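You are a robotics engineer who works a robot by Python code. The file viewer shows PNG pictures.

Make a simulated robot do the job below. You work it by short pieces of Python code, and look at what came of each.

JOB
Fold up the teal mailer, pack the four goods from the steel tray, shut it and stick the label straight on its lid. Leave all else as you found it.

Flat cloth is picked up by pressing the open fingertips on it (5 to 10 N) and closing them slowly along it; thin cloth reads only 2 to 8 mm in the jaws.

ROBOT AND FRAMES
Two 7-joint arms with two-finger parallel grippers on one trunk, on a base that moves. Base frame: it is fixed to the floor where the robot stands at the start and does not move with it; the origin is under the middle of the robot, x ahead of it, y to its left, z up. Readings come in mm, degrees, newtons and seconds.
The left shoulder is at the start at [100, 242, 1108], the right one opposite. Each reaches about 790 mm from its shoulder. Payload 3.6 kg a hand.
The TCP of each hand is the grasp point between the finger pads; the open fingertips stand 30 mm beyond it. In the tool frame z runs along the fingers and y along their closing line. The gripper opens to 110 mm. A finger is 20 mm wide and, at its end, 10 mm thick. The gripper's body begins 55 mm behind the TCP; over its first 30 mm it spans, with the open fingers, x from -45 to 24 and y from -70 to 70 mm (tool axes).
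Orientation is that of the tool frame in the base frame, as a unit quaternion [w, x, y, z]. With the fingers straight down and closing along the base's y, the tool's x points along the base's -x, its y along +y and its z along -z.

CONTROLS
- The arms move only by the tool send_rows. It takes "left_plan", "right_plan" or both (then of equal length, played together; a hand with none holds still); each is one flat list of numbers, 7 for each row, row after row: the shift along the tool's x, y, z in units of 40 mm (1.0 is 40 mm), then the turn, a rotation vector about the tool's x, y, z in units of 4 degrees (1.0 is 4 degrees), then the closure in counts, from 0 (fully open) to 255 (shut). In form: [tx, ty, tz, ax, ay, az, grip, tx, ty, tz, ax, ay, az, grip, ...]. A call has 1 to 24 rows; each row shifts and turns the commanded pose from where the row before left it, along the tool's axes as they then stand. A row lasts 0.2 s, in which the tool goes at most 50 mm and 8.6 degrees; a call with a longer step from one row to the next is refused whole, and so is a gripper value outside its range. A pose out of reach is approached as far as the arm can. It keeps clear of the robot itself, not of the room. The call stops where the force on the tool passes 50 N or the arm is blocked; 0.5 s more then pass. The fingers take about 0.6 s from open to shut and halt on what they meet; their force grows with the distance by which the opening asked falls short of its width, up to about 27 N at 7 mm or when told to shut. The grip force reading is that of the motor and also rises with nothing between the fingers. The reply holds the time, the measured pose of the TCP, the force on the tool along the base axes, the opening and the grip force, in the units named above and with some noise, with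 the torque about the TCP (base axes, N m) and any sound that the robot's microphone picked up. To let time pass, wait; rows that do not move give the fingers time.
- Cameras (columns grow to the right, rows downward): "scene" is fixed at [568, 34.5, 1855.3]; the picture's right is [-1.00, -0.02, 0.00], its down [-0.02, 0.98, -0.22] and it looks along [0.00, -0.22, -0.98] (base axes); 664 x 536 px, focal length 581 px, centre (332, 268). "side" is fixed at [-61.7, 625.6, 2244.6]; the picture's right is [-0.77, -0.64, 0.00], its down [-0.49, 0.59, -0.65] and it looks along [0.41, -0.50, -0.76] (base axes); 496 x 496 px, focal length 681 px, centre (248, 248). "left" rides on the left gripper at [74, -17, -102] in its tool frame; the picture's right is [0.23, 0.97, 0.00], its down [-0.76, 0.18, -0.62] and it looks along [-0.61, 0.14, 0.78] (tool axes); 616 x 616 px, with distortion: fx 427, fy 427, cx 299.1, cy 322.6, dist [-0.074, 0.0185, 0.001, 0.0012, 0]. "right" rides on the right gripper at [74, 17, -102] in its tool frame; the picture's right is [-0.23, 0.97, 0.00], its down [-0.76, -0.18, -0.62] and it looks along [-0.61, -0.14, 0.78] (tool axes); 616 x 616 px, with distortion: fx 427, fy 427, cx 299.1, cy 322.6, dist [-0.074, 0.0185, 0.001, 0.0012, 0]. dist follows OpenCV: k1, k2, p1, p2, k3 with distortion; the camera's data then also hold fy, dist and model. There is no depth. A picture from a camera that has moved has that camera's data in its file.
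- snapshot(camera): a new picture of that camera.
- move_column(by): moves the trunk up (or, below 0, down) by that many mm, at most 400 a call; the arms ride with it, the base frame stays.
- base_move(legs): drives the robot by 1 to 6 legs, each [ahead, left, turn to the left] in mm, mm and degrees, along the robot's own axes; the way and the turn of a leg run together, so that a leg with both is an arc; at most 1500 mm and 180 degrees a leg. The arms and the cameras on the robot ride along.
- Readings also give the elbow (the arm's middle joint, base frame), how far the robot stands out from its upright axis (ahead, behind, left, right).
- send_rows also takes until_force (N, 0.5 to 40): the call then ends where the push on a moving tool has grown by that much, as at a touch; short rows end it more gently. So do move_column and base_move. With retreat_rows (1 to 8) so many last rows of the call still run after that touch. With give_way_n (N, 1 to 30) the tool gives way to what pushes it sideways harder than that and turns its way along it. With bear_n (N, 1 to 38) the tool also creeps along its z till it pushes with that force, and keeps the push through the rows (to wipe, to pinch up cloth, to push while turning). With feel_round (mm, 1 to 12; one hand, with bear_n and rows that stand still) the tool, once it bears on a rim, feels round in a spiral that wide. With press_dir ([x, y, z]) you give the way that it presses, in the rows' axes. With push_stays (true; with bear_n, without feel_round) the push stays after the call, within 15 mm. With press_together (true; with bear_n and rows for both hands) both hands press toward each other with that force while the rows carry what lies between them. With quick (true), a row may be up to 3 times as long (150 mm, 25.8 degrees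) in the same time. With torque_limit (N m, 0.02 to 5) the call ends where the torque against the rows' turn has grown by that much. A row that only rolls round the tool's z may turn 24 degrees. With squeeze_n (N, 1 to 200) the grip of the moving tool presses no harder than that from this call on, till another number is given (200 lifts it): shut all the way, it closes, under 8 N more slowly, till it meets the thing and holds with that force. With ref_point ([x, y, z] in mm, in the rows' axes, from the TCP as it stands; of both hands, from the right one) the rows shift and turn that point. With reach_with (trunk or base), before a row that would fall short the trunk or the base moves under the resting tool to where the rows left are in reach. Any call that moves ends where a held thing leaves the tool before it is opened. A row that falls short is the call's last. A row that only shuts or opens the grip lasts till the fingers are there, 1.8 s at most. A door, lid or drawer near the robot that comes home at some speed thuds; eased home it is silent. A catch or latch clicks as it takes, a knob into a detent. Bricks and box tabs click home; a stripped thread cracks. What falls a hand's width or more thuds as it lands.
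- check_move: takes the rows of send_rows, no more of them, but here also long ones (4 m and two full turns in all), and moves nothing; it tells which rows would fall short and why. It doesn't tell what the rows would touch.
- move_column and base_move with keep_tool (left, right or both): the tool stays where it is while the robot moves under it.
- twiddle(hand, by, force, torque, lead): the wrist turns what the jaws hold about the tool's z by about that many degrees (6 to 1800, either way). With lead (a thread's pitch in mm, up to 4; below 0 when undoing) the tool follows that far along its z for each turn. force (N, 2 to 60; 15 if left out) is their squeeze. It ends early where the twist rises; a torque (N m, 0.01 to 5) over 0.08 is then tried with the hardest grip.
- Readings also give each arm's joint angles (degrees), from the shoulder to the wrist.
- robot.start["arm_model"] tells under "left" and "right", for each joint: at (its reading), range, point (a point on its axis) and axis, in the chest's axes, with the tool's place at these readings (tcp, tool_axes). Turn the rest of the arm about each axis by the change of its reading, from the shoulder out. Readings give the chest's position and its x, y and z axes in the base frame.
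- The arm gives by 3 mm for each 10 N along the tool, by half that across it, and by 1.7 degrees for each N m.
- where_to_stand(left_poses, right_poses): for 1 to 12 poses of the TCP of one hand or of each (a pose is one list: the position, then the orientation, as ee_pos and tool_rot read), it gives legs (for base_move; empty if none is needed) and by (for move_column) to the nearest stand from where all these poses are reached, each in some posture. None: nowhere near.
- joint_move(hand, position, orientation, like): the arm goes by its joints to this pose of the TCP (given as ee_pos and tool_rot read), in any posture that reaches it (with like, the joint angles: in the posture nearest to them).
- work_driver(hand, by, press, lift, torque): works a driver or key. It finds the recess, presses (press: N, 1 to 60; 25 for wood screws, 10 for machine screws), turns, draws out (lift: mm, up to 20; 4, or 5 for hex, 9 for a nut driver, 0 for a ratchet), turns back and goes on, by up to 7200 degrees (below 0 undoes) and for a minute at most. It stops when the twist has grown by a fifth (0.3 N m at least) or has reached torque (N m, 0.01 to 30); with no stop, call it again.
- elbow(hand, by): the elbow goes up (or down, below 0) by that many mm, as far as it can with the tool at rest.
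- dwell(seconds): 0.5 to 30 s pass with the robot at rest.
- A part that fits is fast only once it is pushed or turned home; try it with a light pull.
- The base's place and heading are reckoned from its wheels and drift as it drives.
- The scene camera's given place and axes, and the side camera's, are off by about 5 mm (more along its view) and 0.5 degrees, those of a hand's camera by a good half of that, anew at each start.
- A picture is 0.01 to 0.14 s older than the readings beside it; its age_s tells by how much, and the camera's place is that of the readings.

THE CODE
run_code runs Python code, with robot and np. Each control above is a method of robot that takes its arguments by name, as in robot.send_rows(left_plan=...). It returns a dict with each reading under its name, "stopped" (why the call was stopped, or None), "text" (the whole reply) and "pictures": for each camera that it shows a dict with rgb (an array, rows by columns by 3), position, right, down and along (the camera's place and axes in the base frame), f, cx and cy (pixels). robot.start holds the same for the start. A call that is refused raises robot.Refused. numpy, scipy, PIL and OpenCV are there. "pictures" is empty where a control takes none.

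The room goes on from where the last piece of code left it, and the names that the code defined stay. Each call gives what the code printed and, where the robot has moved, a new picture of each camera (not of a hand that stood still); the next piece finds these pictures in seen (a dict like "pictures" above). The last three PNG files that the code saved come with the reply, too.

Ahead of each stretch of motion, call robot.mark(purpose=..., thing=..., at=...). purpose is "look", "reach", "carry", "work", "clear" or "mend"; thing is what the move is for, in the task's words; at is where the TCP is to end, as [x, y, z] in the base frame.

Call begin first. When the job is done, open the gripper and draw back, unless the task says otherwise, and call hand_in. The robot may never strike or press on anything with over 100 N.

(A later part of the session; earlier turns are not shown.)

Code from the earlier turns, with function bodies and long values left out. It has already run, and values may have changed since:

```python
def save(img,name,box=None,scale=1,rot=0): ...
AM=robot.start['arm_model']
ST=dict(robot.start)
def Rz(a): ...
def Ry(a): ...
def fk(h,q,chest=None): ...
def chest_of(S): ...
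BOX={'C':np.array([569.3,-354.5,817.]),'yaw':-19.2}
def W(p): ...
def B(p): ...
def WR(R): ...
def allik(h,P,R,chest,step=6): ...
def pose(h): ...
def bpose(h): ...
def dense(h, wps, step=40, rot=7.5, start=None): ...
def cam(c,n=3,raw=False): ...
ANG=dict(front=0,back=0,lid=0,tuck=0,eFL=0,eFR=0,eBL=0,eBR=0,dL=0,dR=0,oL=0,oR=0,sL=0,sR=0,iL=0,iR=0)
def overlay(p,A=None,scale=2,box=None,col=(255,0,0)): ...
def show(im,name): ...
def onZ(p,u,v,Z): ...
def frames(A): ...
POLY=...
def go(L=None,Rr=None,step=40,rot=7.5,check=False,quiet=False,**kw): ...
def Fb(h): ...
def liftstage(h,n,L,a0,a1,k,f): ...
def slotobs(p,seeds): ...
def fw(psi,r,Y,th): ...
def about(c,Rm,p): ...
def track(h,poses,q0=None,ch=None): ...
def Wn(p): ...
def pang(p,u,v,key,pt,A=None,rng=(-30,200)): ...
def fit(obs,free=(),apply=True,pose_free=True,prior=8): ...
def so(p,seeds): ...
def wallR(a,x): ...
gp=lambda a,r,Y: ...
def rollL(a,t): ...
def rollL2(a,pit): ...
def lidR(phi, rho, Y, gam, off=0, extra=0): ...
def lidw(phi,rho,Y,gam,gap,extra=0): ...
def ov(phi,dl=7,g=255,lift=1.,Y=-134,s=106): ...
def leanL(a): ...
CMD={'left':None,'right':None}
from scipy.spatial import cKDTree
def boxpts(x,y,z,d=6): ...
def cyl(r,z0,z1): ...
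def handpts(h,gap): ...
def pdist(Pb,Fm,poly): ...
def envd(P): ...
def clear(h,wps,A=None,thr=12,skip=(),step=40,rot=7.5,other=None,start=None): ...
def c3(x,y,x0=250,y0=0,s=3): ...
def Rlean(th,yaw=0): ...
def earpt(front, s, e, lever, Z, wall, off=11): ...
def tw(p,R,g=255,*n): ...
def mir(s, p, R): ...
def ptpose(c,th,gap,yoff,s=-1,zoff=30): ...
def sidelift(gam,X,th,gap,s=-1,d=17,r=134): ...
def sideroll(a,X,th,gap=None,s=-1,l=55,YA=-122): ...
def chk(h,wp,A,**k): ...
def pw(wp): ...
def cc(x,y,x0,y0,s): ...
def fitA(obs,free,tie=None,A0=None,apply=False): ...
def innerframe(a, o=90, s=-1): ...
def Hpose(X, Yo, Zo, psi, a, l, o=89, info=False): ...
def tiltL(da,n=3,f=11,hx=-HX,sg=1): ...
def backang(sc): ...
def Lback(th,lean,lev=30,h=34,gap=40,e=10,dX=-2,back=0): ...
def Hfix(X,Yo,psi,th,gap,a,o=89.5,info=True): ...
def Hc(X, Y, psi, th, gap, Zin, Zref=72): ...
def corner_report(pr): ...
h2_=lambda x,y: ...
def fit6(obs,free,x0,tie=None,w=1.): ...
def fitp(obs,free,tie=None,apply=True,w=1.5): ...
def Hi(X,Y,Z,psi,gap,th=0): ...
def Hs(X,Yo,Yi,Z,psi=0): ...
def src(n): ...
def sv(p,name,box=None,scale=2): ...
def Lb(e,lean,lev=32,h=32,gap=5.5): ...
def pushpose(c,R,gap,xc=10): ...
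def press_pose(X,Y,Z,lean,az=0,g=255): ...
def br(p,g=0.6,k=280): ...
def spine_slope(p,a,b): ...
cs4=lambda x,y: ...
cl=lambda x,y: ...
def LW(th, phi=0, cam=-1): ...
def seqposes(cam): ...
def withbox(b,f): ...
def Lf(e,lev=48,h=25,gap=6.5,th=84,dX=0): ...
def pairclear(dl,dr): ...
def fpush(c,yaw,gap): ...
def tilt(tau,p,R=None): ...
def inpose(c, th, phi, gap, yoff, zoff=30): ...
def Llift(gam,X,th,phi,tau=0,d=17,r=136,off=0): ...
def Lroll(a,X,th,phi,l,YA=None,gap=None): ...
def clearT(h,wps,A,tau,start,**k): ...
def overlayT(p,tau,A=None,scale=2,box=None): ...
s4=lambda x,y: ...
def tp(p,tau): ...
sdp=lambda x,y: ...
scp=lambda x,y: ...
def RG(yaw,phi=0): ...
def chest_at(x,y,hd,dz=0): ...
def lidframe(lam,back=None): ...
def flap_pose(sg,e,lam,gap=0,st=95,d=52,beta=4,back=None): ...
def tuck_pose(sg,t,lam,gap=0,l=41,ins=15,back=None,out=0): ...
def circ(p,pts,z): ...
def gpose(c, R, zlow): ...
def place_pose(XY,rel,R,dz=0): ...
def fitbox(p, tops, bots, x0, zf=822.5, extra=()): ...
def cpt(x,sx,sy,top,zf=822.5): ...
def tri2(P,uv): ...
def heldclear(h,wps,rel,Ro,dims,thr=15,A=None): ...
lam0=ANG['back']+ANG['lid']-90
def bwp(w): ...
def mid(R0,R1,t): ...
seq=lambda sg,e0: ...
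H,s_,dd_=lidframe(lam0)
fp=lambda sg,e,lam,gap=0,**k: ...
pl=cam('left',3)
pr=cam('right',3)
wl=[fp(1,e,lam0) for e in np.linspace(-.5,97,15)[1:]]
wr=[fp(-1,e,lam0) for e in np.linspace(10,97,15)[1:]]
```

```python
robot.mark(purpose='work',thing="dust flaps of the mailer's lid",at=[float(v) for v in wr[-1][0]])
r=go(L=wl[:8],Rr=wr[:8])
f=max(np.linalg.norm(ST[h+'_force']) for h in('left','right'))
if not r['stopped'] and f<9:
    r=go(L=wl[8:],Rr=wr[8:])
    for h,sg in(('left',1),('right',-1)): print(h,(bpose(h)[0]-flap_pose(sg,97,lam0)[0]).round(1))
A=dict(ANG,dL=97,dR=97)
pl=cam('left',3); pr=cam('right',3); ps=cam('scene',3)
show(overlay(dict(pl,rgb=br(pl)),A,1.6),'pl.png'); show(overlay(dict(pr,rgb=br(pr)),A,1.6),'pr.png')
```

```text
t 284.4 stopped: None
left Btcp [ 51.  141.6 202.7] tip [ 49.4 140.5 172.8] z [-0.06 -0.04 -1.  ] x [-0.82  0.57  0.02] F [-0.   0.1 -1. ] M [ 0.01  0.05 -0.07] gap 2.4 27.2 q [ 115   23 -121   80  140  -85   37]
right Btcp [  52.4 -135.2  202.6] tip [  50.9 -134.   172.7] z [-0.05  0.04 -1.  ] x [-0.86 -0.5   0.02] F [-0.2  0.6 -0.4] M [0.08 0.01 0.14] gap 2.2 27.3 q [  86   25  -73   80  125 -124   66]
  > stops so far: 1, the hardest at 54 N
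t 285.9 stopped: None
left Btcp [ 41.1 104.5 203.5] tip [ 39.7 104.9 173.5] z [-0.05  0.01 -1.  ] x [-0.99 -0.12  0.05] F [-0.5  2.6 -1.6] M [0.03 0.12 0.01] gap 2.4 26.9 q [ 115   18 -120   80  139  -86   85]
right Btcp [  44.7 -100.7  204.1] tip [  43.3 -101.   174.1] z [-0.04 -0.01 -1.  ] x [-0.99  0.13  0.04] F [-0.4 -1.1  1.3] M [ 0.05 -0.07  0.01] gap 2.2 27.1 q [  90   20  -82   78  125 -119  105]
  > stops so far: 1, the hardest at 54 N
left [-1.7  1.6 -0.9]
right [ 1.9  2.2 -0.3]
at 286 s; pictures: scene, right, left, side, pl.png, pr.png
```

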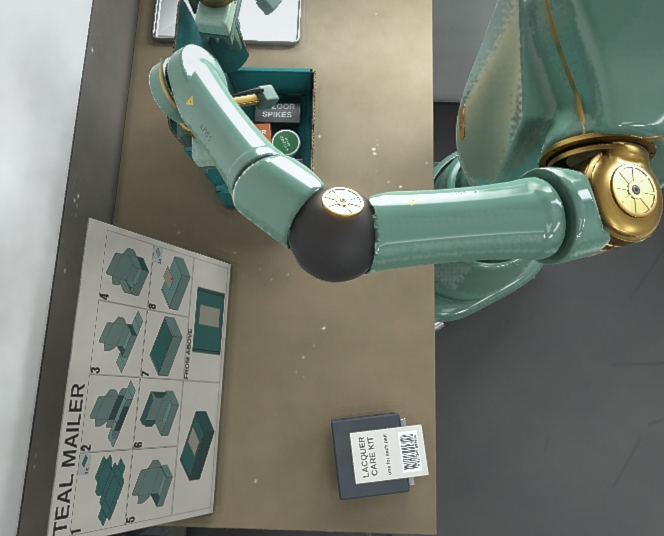

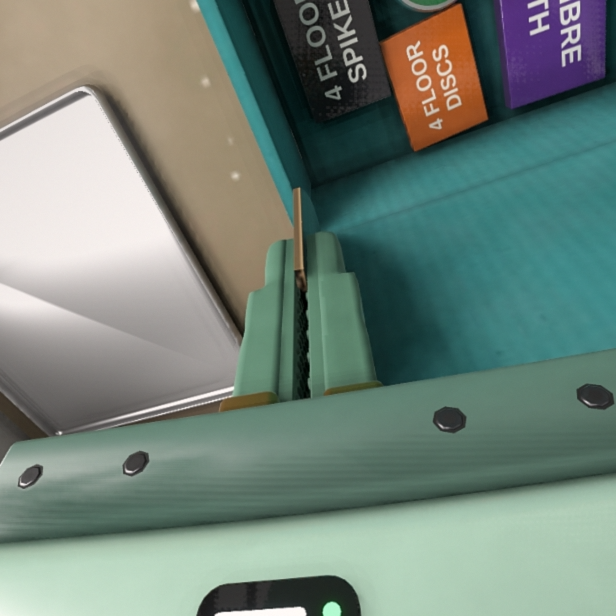

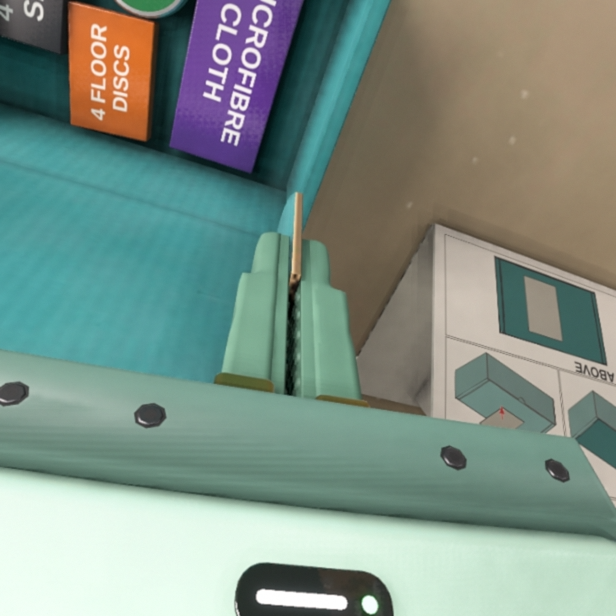

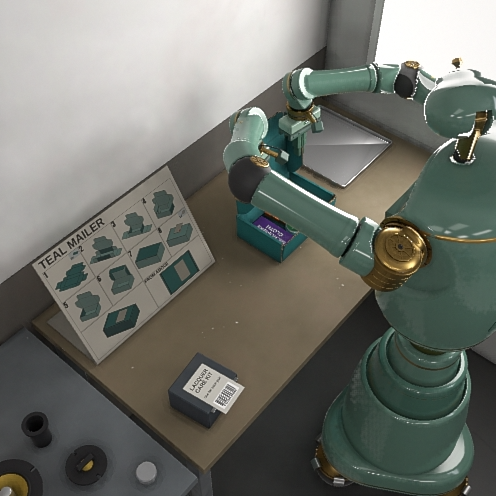

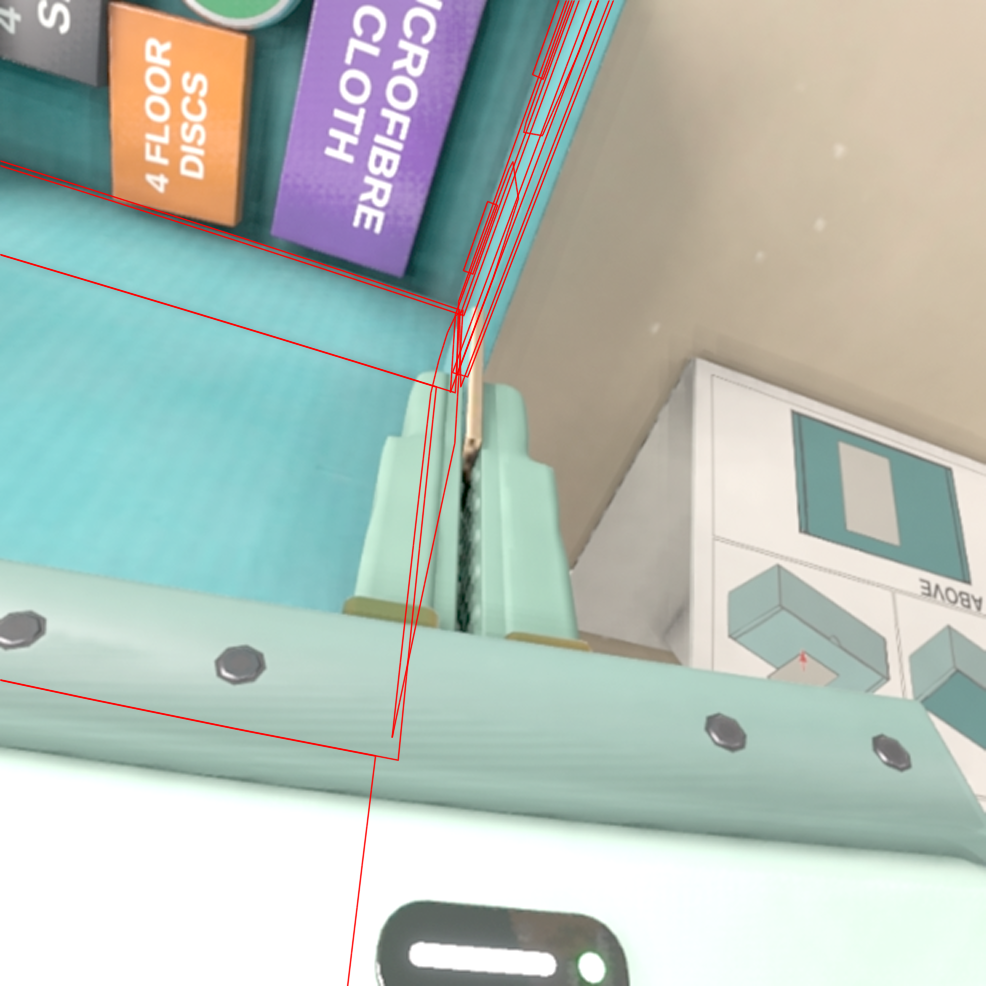

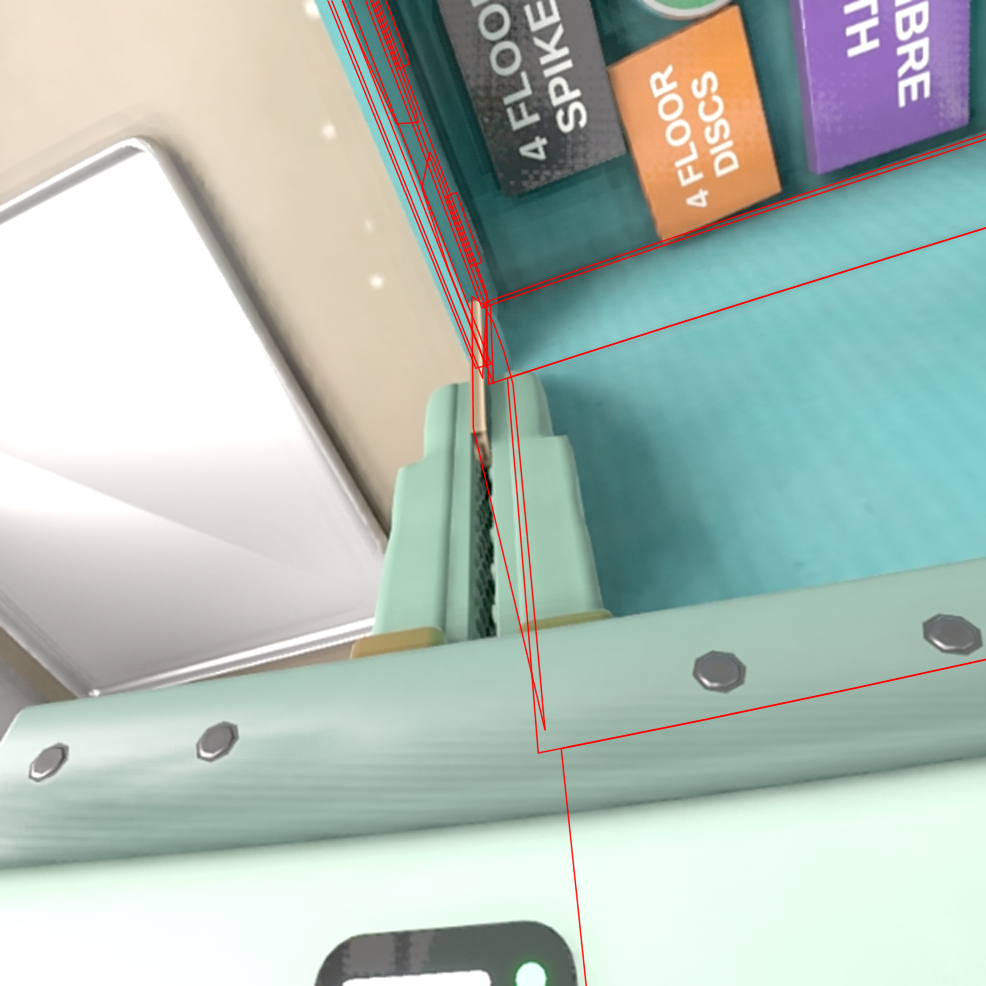

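```python
psheet=cam('left',8); save(psheet['rgb'],'sheet.png',box=(480,240,616,380),scale=7)
ANG['dL']=ANG['dR']=97
ls=np.linspace(lam0,51,11)[1:]
robot.mark(purpose='work',thing="mailer's lid",at=[float(v) for v in fp(-1,97,51)[0]])
r=go(L=[fp(1,97,l) for l in ls[:6]],Rr=[fp(-1,97,l) for l in ls[:6]])
for h,sg in(('left',1),('right',-1)): print(h,(bpose(h)[0]-flap_pose(sg,97,ls[5])[0]).round(1))
A=dict(ANG,lid=ls[5]+5)
pl=cam('left',3); pr=cam('right',3); ps=cam('scene',3)
show(overlay(dict(pl,rgb=br(pl)),A,1.6),'pl.png'); show(overlay(dict(pr,rgb=br(pr)),A,1.6),'pr.png')
```

```text
t 287.6 stopped: None
left Btcp [-22.3 105.3 159.8] tip [ -6.4 105.5 134.4] z [ 0.53  0.01 -0.85] x [-0.84 -0.12 -0.53] F [ 0.9  1.  -1.2] M [ 0.13 -0.01  0.02] gap 2.4 27.0 q [ 117   24 -128  123   75  -74  139]
right Btcp [ -23.8 -100.6  161.2] tip [  -7.9 -100.8  135.7] z [ 0.53 -0.01 -0.85] x [-0.84  0.12 -0.53] F [ 1.4 -0.8  3.3] M [-0.04  0.13  0.01] gap 2.2 27.0 q [  81   32  -88  122   79 -111  132]
  > stops so far: 1, the hardest at 54 N
left [1.8 2.4 0.5]
right [0.3 2.3 1.9]
at 288 s; pictures: scene, right, left, side, sheet.png, pl.png, pr.png
```

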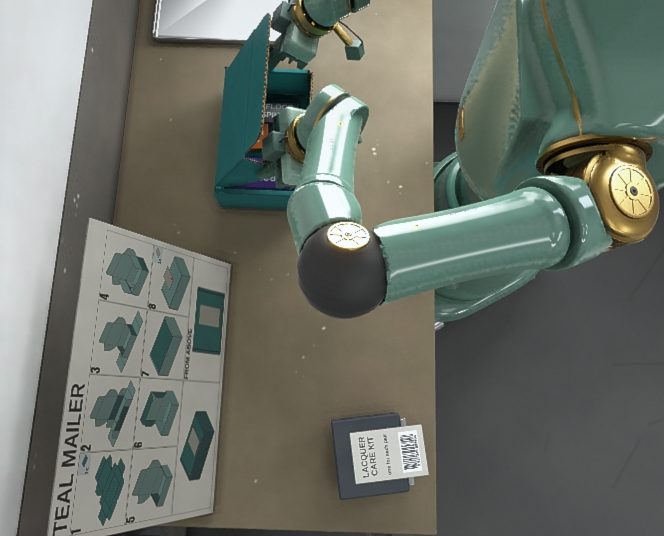

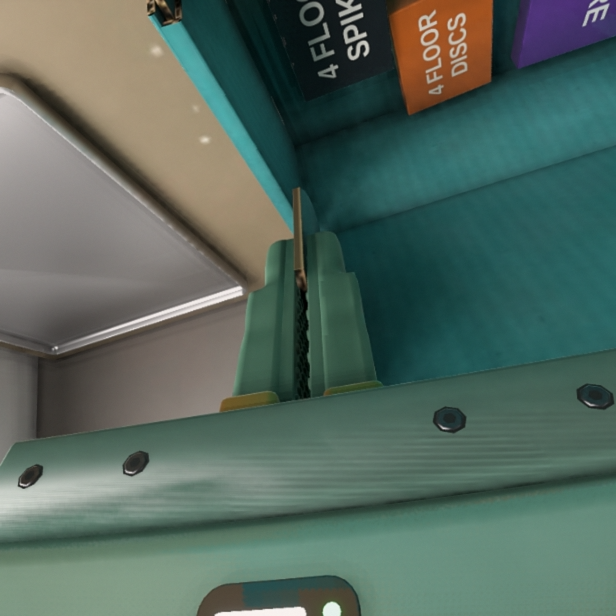

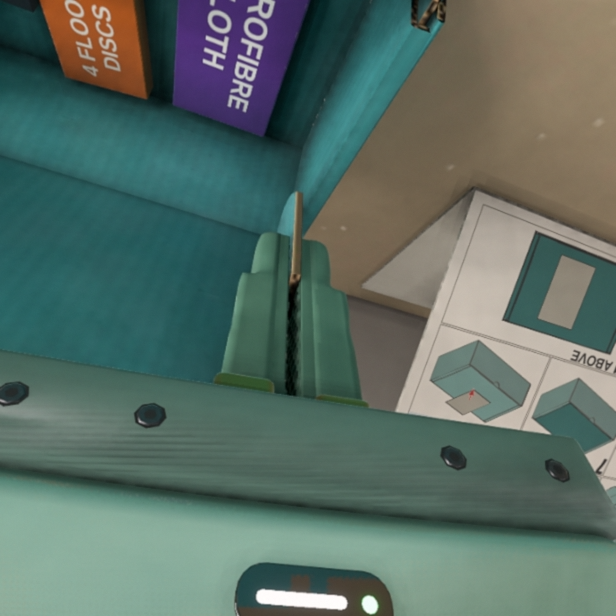

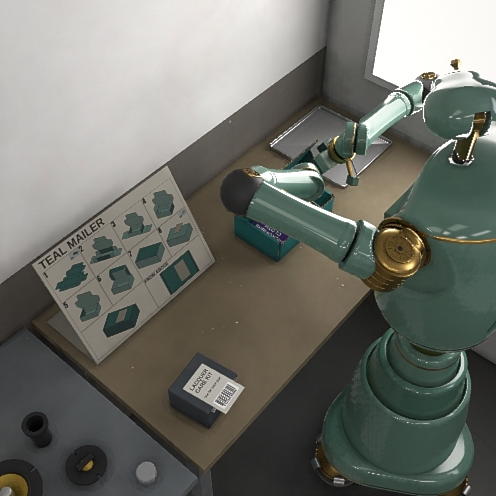

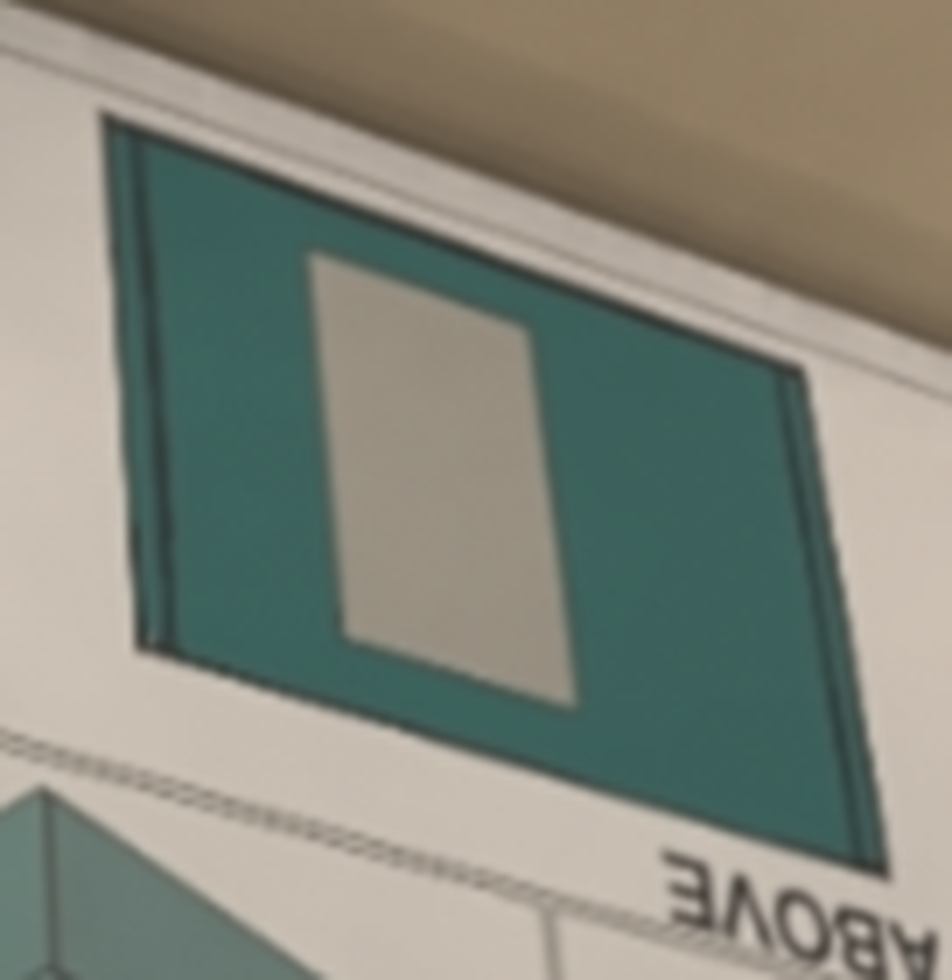

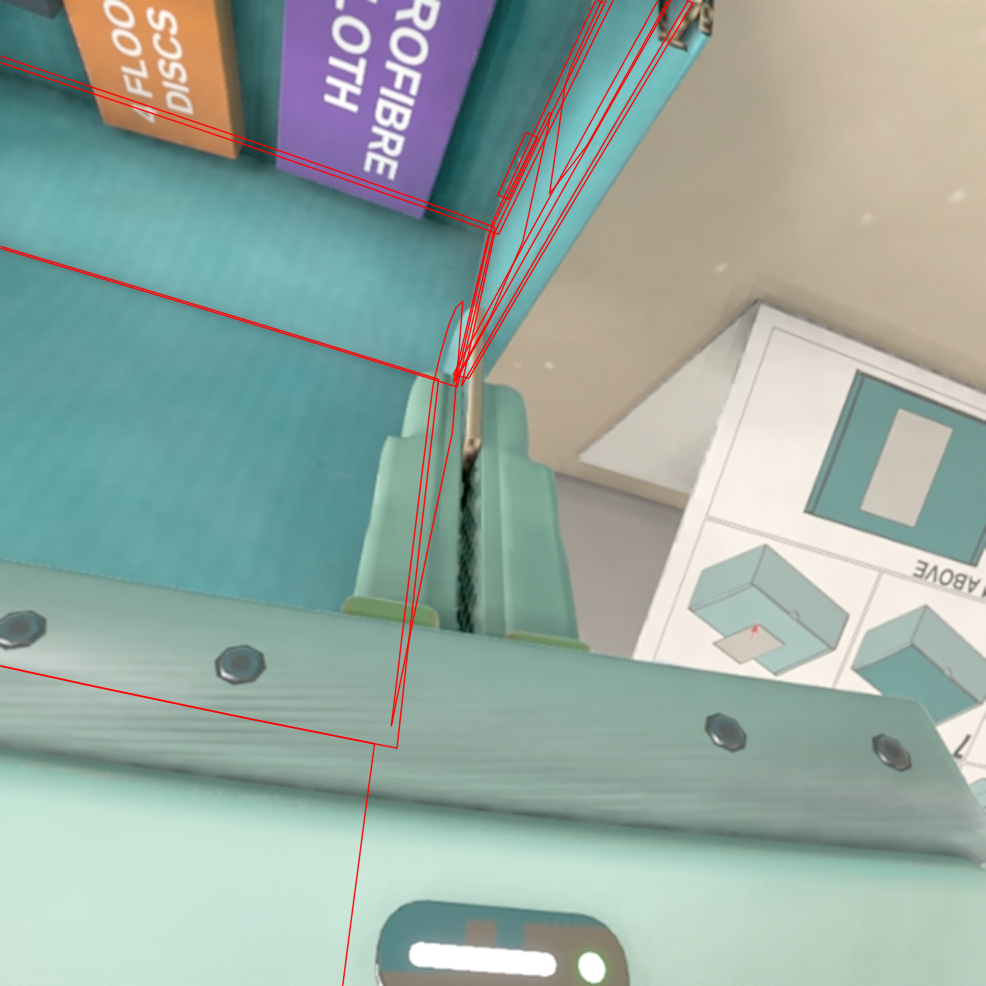

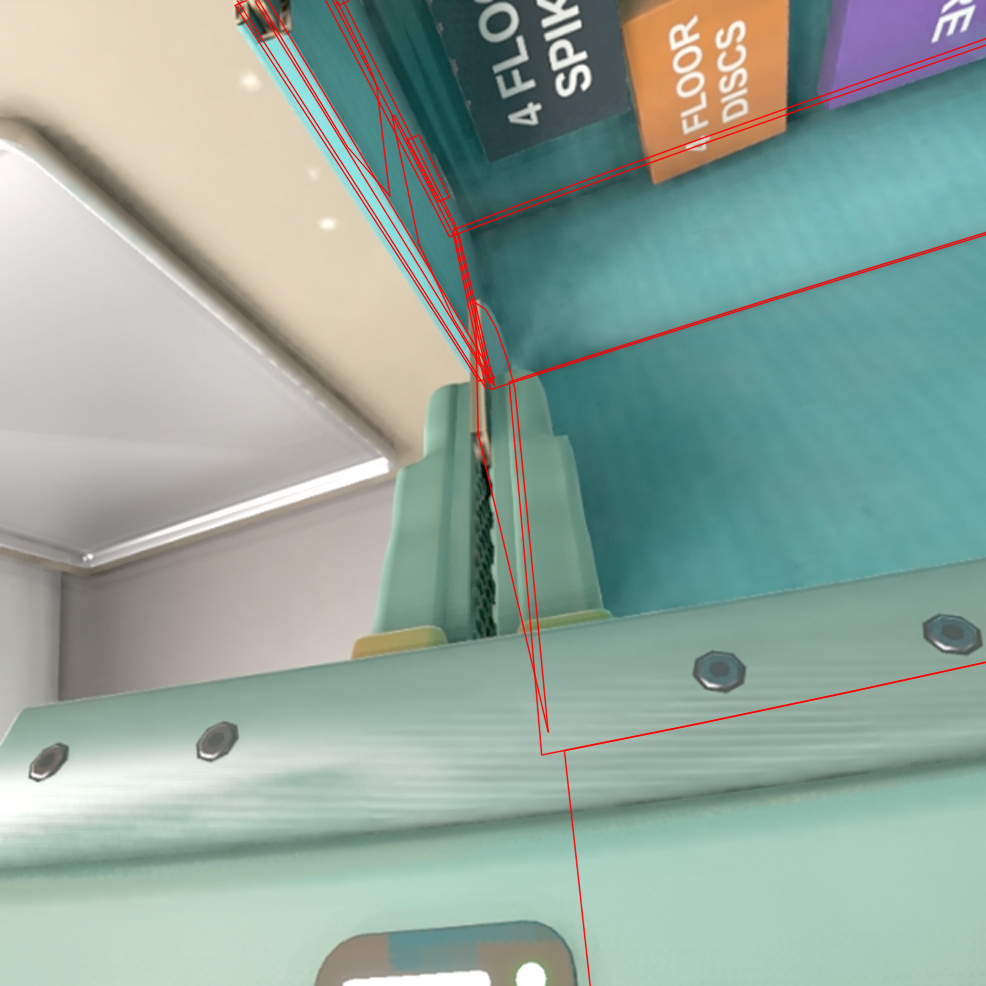

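```python
r=go(L=[fp(1,97,l) for l in ls[6:]],Rr=[fp(-1,97,l) for l in ls[6:]])
for h,sg in(('left',1),('right',-1)): print(h,(bpose(h)[0]-flap_pose(sg,97,ls[-1])[0]).round(1))
print(ST['right_elbow'],ST['left_elbow'])
A=dict(ANG,lid=ls[-1]+5)
pl=cam('left',3); pr=cam('right',3); ps=cam('scene',3)
show(overlay(dict(pl,rgb=br(pl)),A,1.6),'pl.png'); show(overlay(dict(pr,rgb=br(pr)),A,1.6),'pr.png'); show(overlay(ps,A,4,(180,20,380,240)),'scene.png')
```

```text
t 288.9 stopped: None
left Btcp [-49.3 103.8 111.8] tip [-24.6 104.2  94.8] z [ 0.82  0.01 -0.57] x [-0.56 -0.13 -0.82] F [ 1.7  2.9 -0.5] M [ 0.06 -0.37  0.25] gap 2.4 27.1 q [  90   25 -125  128   47 -112  166]
right Btcp [-48.1 -99.3 112.5] tip [-23.5 -99.6  95.4] z [ 0.82 -0.01 -0.57] x [-0.56  0.13 -0.82] F [-0.7 -2.5  2.7] M [0.11 0.34 0.05] gap 2.2 27.0 q [  68   32 -101  127   39 -116  146]
  > stops so far: 1, the hardest at 54 N
left [-0.4  0.9  0.7]
right [0.8 3.6 1.4]
[504.7, -812.8, 1084.5] [556.9, -79.7, 1174.9]
at 289 s; pictures: scene, right, left, side, pl.png, pr.png, scene.png
```

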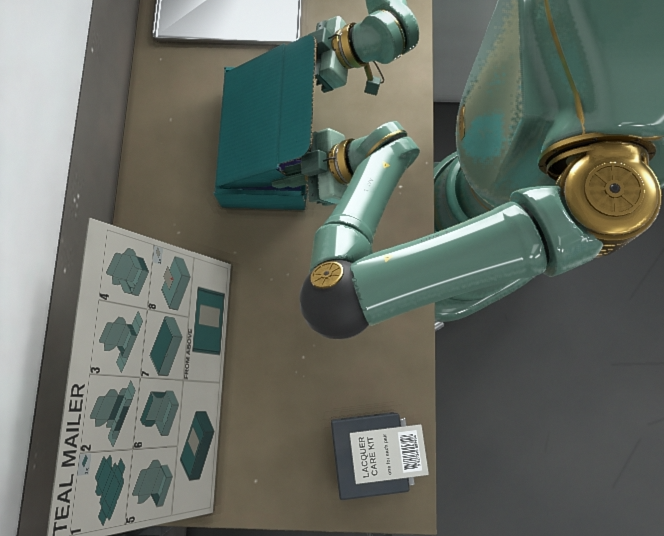

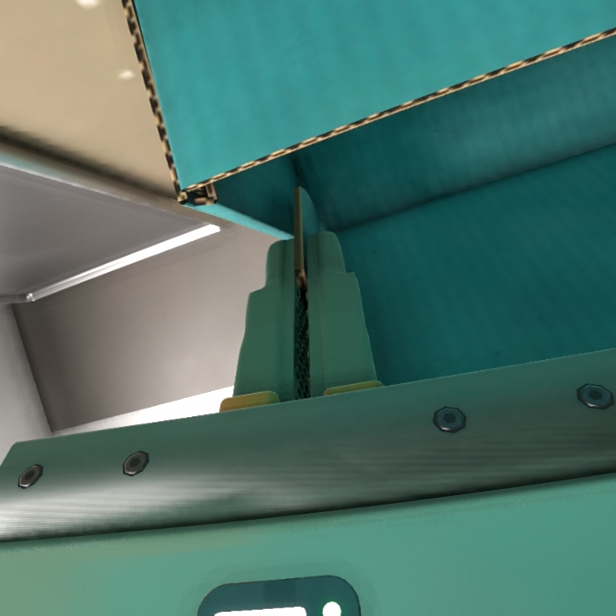

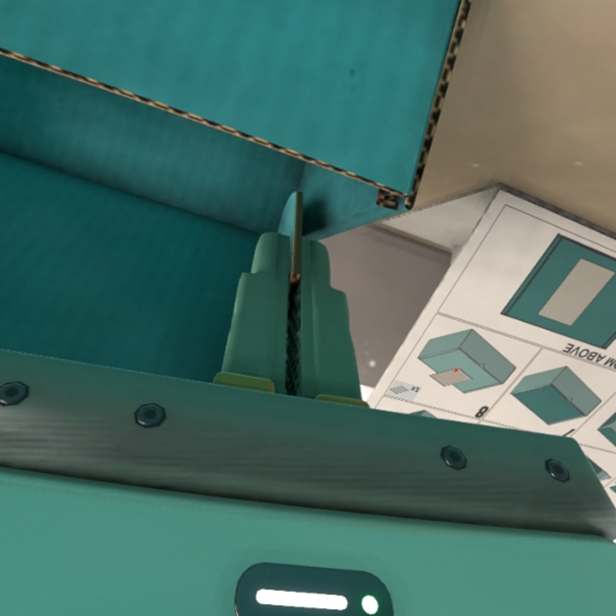

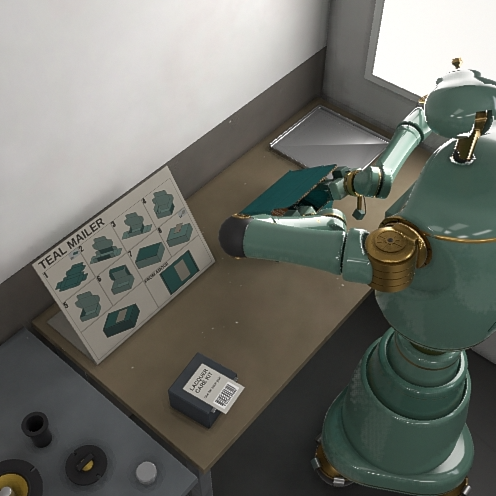

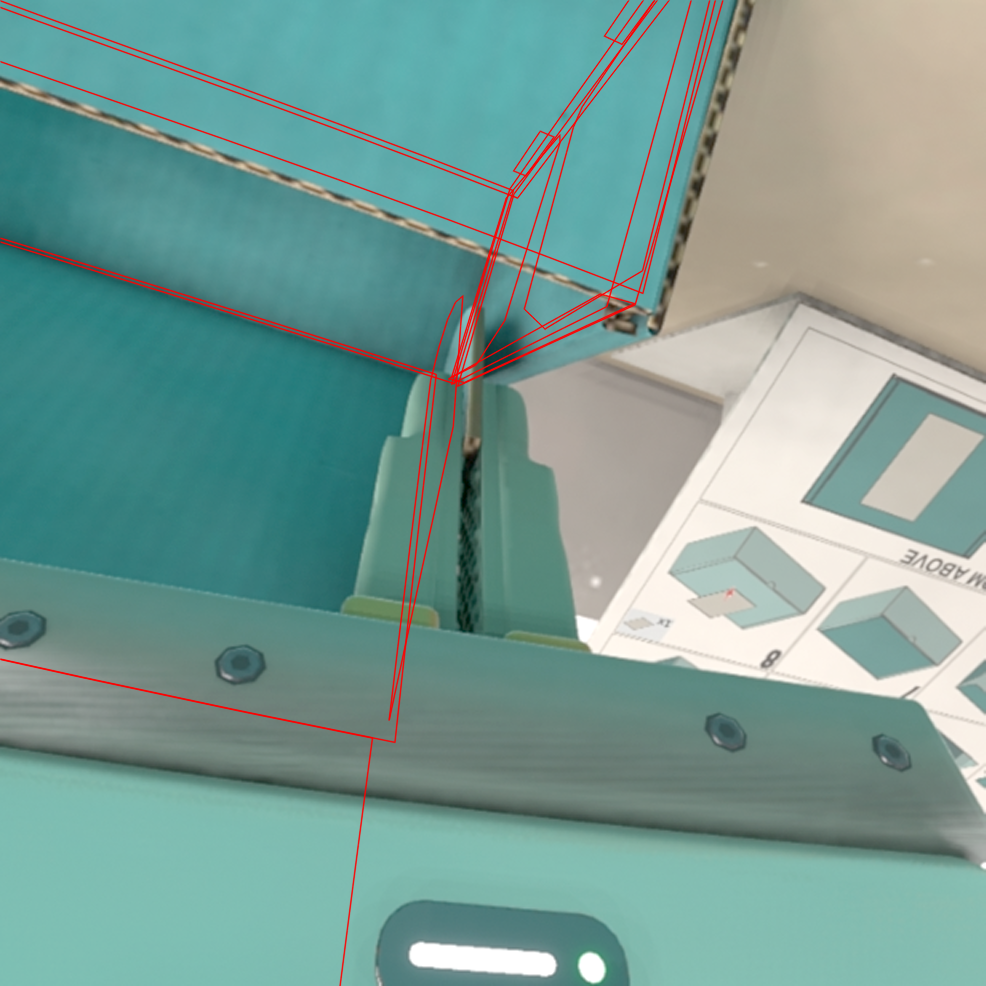

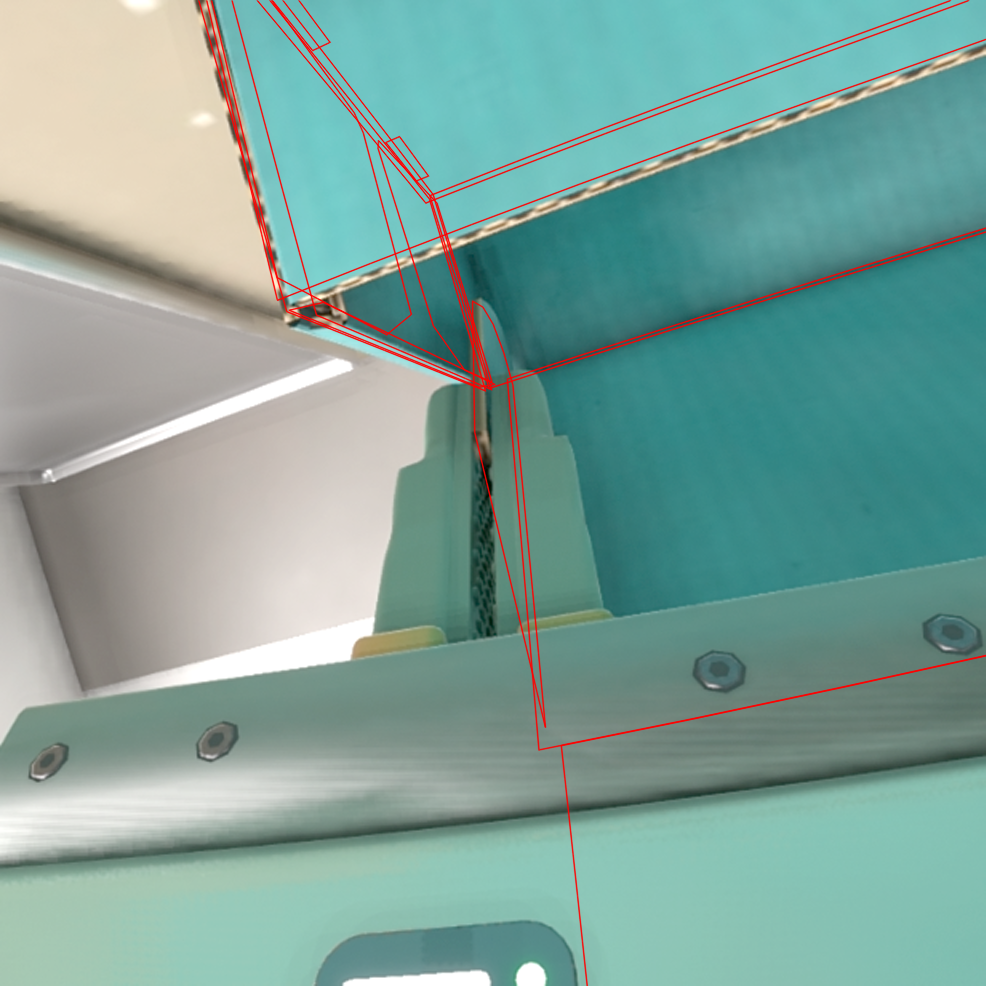

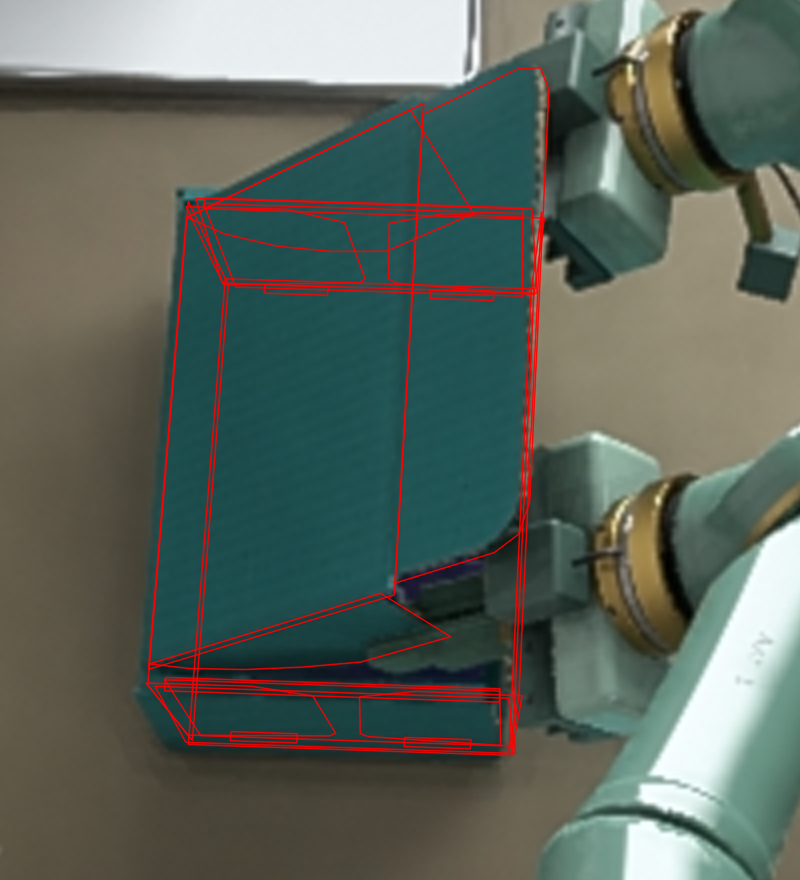

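```python
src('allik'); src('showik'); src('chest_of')
for h in ('left','right'): print(h,[ (j['range']) for j in robot.start['arm_model'][h]['joints']] if 'joints' in robot.start['arm_model'][h] else robot.start['arm_model'][h].keys())
ch=chest_of(ST)
for h,sg in(('left',1),('right',-1)):
    for nm,t,l in (('t0',0,43),('t50',50,45),('t97',97,50),('end',97,67)):
        p,R,_=tuck_pose(sg,t,l)
        S=[s for s in allik(h,W(p),WR(R),ch,6) if s[2][2]>900]
        S.sort(key=lambda s:-s[0])
        print(h,nm,p.round(0))
        for br_ in (1,-1):
            T=[s for s in S if s[1][5]*br_>0][:3]
            for s in T: print('   m%d'%s[0],s[1].round(0).astype(int),s[2].round(0))
```

```text
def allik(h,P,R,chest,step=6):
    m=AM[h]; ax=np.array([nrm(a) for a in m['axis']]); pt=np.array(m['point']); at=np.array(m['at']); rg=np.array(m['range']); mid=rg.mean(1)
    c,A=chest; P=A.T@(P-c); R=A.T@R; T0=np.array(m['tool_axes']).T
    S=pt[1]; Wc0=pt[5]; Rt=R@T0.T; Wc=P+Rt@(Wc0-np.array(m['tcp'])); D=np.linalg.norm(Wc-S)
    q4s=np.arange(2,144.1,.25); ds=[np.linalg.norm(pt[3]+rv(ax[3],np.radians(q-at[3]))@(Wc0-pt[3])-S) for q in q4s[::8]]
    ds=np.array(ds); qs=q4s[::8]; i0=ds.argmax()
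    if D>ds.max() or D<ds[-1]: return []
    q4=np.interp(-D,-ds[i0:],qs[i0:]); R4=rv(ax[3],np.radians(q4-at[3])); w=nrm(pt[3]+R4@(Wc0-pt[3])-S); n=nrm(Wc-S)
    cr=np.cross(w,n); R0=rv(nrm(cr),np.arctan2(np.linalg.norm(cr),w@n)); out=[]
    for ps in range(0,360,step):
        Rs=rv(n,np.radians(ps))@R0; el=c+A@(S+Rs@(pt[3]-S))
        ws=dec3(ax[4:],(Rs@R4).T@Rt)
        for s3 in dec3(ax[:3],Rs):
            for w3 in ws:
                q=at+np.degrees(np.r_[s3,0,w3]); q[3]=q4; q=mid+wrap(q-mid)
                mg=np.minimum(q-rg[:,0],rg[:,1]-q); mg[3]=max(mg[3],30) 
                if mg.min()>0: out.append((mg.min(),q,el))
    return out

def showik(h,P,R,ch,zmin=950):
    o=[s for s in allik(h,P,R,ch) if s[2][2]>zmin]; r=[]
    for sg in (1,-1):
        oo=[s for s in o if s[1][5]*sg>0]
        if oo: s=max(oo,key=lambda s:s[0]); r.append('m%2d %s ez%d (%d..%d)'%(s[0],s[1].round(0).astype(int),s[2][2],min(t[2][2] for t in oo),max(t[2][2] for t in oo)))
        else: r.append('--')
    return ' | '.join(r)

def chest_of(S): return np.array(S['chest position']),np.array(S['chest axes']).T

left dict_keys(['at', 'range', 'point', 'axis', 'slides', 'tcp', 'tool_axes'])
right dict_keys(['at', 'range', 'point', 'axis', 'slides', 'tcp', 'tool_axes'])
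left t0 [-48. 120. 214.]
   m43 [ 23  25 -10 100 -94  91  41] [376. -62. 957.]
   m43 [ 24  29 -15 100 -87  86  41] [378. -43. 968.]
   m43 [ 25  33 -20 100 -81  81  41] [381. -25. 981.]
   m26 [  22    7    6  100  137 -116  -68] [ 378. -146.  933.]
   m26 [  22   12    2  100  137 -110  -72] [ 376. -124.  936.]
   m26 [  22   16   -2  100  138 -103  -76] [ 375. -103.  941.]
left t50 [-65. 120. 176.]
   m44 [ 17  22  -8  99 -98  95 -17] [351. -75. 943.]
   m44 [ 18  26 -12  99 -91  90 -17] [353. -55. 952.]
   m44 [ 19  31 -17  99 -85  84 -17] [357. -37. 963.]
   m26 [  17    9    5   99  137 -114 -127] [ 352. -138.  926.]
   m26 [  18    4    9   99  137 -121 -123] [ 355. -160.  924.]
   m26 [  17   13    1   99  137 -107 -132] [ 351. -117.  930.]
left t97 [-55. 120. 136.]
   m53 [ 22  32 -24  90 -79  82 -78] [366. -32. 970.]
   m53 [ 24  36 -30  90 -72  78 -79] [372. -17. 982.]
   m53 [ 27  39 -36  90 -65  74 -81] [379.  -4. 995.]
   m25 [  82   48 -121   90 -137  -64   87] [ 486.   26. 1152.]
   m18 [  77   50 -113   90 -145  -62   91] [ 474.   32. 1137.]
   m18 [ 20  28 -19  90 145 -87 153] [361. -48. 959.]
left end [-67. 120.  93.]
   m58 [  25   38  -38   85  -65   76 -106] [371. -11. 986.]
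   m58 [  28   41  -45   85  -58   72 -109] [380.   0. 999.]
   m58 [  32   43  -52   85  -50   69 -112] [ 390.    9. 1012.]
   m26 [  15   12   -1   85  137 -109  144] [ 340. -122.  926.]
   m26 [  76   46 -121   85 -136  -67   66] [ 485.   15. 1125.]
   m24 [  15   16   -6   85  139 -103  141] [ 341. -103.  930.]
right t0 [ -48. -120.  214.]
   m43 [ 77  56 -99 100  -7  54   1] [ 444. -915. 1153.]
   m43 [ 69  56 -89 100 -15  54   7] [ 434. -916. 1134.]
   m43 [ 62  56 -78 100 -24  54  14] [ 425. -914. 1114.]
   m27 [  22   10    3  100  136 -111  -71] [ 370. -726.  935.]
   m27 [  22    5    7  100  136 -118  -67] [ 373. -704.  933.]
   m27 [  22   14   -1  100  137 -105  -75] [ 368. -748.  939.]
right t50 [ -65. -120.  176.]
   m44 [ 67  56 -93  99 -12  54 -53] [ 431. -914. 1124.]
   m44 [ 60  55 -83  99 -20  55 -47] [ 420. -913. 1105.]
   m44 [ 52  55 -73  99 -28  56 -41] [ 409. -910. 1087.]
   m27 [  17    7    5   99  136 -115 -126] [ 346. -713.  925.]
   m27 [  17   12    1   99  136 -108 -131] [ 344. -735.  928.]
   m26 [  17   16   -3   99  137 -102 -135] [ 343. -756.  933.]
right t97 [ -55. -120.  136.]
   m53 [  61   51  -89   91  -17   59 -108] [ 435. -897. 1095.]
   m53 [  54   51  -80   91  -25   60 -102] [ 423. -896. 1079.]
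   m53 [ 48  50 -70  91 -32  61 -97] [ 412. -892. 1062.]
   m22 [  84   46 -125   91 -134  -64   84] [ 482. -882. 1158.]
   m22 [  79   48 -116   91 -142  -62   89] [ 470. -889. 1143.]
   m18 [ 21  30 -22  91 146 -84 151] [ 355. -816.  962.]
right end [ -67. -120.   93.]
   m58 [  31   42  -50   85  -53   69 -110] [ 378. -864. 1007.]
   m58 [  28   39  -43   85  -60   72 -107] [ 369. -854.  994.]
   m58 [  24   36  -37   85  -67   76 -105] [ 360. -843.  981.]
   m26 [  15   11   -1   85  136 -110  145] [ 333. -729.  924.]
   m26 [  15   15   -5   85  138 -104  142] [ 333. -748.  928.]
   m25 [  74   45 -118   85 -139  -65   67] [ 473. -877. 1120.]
at 289 s; pictures: none, as the robot has not moved
```

```python
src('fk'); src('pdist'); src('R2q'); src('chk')
print(np.array(AM['left']['range']).tolist(), np.array(AM['left']['point']).round(0).tolist(), AM['left']['tcp'])
print(ST['chest position'],ST['stands out'],ST['trunk travel left (down, up)'])
```

```text
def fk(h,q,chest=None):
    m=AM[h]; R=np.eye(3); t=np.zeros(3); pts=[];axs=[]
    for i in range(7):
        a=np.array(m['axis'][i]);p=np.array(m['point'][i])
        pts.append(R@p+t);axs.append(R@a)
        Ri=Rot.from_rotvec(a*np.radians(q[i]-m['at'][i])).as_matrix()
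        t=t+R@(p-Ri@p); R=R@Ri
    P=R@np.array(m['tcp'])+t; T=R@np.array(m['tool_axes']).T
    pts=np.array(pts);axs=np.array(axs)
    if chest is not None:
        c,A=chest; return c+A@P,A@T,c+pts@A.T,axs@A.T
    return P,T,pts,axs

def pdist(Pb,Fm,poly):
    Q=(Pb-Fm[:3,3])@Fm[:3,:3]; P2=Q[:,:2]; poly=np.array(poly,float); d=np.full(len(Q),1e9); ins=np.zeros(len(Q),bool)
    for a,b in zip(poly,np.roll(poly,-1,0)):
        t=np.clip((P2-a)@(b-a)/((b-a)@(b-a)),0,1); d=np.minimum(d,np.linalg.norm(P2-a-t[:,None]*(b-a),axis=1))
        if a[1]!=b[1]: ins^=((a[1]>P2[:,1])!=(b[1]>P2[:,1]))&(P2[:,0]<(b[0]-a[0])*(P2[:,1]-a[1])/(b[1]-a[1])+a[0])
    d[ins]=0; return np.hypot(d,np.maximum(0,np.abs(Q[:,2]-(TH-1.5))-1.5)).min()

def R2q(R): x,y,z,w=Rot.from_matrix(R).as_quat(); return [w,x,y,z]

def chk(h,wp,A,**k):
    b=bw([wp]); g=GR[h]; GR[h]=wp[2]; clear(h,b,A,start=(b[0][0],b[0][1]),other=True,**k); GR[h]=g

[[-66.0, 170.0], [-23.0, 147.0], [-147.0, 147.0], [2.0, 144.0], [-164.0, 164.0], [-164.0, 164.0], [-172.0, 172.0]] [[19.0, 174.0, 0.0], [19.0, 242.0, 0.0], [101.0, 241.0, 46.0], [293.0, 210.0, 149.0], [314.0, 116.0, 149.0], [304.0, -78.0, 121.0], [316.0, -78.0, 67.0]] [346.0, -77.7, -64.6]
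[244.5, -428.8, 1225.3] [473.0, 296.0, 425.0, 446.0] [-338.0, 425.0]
at 289 s; pictures: none, as the robot has not moved
```

```python
ANG['lid']=56; ch=chest_of(ST)
def nearik(h,p,R,q,ch,zmin=930):
    S=[s for s in allik(h,W(p),WR(R),ch,3) if s[2][2]>zmin]
    return min(S,key=lambda s:np.linalg.norm(s[1]-q)+4*max(0,20-s[0])) if S else None
def jsim(h,q0,q1,ch,gap=24,n=16,verbose=False,A=None):
    F=frames(A or ANG); P0=fk(h,q0,ch)[0]; P1=fk(h,q1,ch)[0]; best={}; dev=0; low=0
    oh='left' if h=='right' else 'right'; op,oR=pose(oh); T=cKDTree(np.vstack(list(handpts(oh,5).values()))@oR.T+op)
    for t in np.linspace(0,1,n+1):
        q=np.array(q0)*(1-t)+np.array(q1)*t; P,R,pts,_=fk(h,q,ch)
        u=np.clip((P-P0)@(P1-P0)/max(1,(P1-P0)@(P1-P0)),0,1); dev=max(dev,np.linalg.norm(P-P0-u*(P1-P0))); low=min(low,P[2]-min(P0[2],P1[2]))
        if verbose: print('  %.2f'%t,B(P).round(0),R[:,2].round(2),'el',pts[3].round(0))
        parts={k:(v@R.T+P,0) for k,v in handpts(h,gap).items()}; parts['fore']=(np.linspace(pts[3],pts[5],8),62); parts['elbow']=(pts[3][None],75)
        for nm,(Pw,rad) in parts.items():
            Pb=(Pw-BOX['C'])@Rz(BOX['yaw']); D=envd(Pw); D['other']=T.query(Pw)[0].min()
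            D['box']=min(pdist(Pb,F[k],POLY[k]) for k in('lid','tuck','dL','oL','front','back'))
            for k,d in D.items():
                if d-rad<best.get(k,(1e9,))[0]: best[k]=(int(d-rad),nm,round(float(t),2))
    print('dev %d low %d'%(dev,low),{k:v for k,v in best.items() if v[0]<70})
qL=np.array(ST['left_joint angles']); pb,Rb=bpose('left')
for S_,Rs in (((-85,215,150),Rb),((-70,260,170),Rb),((-60,320,170),Rb),((-60,320,200),Rb)):
    s0=nearik('left',S_,Rs,qL,ch); print('S',S_,s0[1].round(0),s0[2].round(0))
    for out in (50,110):
        p,R,_=tuck_pose(1,0,51,out=out)
        s1=nearik('left',p,R,np.array([24,29,-15,100,-87,86,41]),ch); print('  E',p.round(0),s1[1].round(0),end=' ')
        jsim('left',s0[1],s1[1],ch)
```

```text
Traceback (most recent call last):
  File "code215", line 21, in <module>
    s0=nearik('left',S_,Rs,qL,ch); print('S',S_,s0[1].round(0),s0[2].round(0))
                                                ~~^^^
TypeError: 'NoneType' object is not subscriptable
at 289 s; pictures: none, as the robot has not moved
```

```python
qE=np.array([24,29,-15,100,-87,86,41])
p,R,_=tuck_pose(1,0,51,out=60); s1=nearik('left',p,R,qE,ch); print(p,s1[1].round(0),s1[2].round(0))
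for nm,S_,Rs in (('a',(-75,150,140),Rb),('b',(-60,200,150),Rz(-20)@Ry(15)@Rb),('c',(-40,230,170),Rz(-30)@Ry(25)@Rb),('d',(0,260,190),Rb),('e',(-40,280,170),Rz(-45)@Rb),('f',(-60,220,160),Rz(-40)@Rb)):
    s0=nearik('left',S_,Rs,qL,ch)
    if s0 is None: print(nm,'none'); continue
    print(nm,S_,s0[1].round(0),s0[2].round(0)); jsim('left',s0[1],s1[1],ch,verbose=nm in 'ce',n=10)
```

```text
[-66.1 179.5 194.1] [ 18.  35.  -9.  98. -84.  93.  24.] [348. -13. 976.]
a (-75, 150, 140) [  79.   42. -111.  139.   42. -117.  152.] [ 505.   -2. 1137.]
dev 211 low 0 {'disp': (15, 'elbow', 0.9), 'other': (56, 'body', 0.2), 'box': (0, 'f+', 0.1)}
b (-60, 200, 150) [ 104.   60. -124.  137.   45.  -65.  107.] [ 449.   68. 1230.]
dev 208 low 0 {'disp': (19, 'elbow', 0.9), 'box': (0, 'f-', 0.1)}
c (-40, 230, 170) [ 106.   65. -115.  128.   76.  -60.   67.] [ 425.   83. 1236.]
  0.00 [-40. 230. 170.] [ 0.44 -0.25 -0.86] el [ 425.   83. 1236.]
  0.10 [  3. 174. 207.] [ 0.59 -0.46 -0.67] el [ 441.   73. 1217.]
  0.20 [ 26. 124. 253.] [ 0.63 -0.65 -0.42] el [ 453.   63. 1194.]
  0.30 [ 30.  88. 300.] [ 0.58 -0.8  -0.16] el [ 460.   53. 1168.]
  0.40 [ 20.  68. 339.] [ 0.46 -0.88  0.07] el [ 462.   43. 1139.]
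  0.50 [  4.  63. 361.] [ 0.32 -0.92  0.22] el [ 458.   33. 1109.]
  0.60 [-14.  71. 364.] [ 0.18 -0.94  0.3 ] el [ 448.   24. 1079.]
  0.70 [-27.  87. 345.] [ 0.07 -0.95  0.3 ] el [ 432.   14. 1049.]
  0.80 [-38. 111. 308.] [ 0.01 -0.97  0.23] el [ 410.    5. 1021.]
  0.90 [-49. 141. 256.] [-0.01 -0.99  0.13] el [382.  -4. 996.]
  1.00 [-66. 179. 194.] [-0.01 -1.    0.  ] el [348. -13. 976.]
dev 215 low 0 {'disp': (19, 'elbow', 1.0), 'box': (39, 'f-', 0.9)}
d (0, 260, 190) [ 108.   61. -127.  133.   35.  -77.  130.] [ 441.   73. 1239.]
dev 200 low 0 {'disp': (19, 'elbow', 0.9), 'box': (3, 'cam', 0.4)}
e (-40, 280, 170) [ 105.   83. -124.  123.   86.  -14.    3.] [ 333.  119. 1215.]
  0.00 [-40. 280. 170.] [ 0.58 -0.58 -0.57] el [ 333.  119. 1215.]
  0.10 [ -2. 250. 211.] [ 0.66 -0.65 -0.39] el [ 360.  112. 1211.]
  0.20 [ 16. 209. 255.] [ 0.63 -0.75 -0.19] el [ 384.  103. 1199.]
  0.30 [ 15. 168. 294.] [ 0.53 -0.85  0.01] el [ 404.   91. 1180.]
  0.40 [ -1. 137. 324.] [ 0.37 -0.92  0.16] el [ 418.   79. 1156.]
  0.50 [-22. 118. 340.] [ 0.19 -0.95  0.26] el [ 426.   65. 1127.]
  0.60 [-41. 111. 341.] [ 0.04 -0.95  0.3 ] el [ 426.   50. 1095.]
  0.70 [-54. 115. 326.] [-0.06 -0.96  0.28] el [ 419.   35. 1063.]
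  0.80 [-60. 127. 295.] [-0.1  -0.97  0.21] el [ 403.   20. 1031.]
  0.90 [-62. 149. 251.] [-0.08 -0.99  0.12] el [ 379.    4. 1001.]
  1.00 [-66. 179. 194.] [-0.01 -1.    0.  ] el [348. -13. 976.]
dev 164 low 0 {'disp': (19, 'elbow', 1.0), 'box': (30, 'f-', 0.9)}
f (-60, 220, 160) [  94.   77. -118.  133.   23.  -27.   75.] [ 366.  110. 1205.]
dev 139 low 0 {'disp': (19, 'elbow', 1.0), 'box': (13, 'f-', 0.9)}
at 289 s; pictures: none, as the robot has not moved
```

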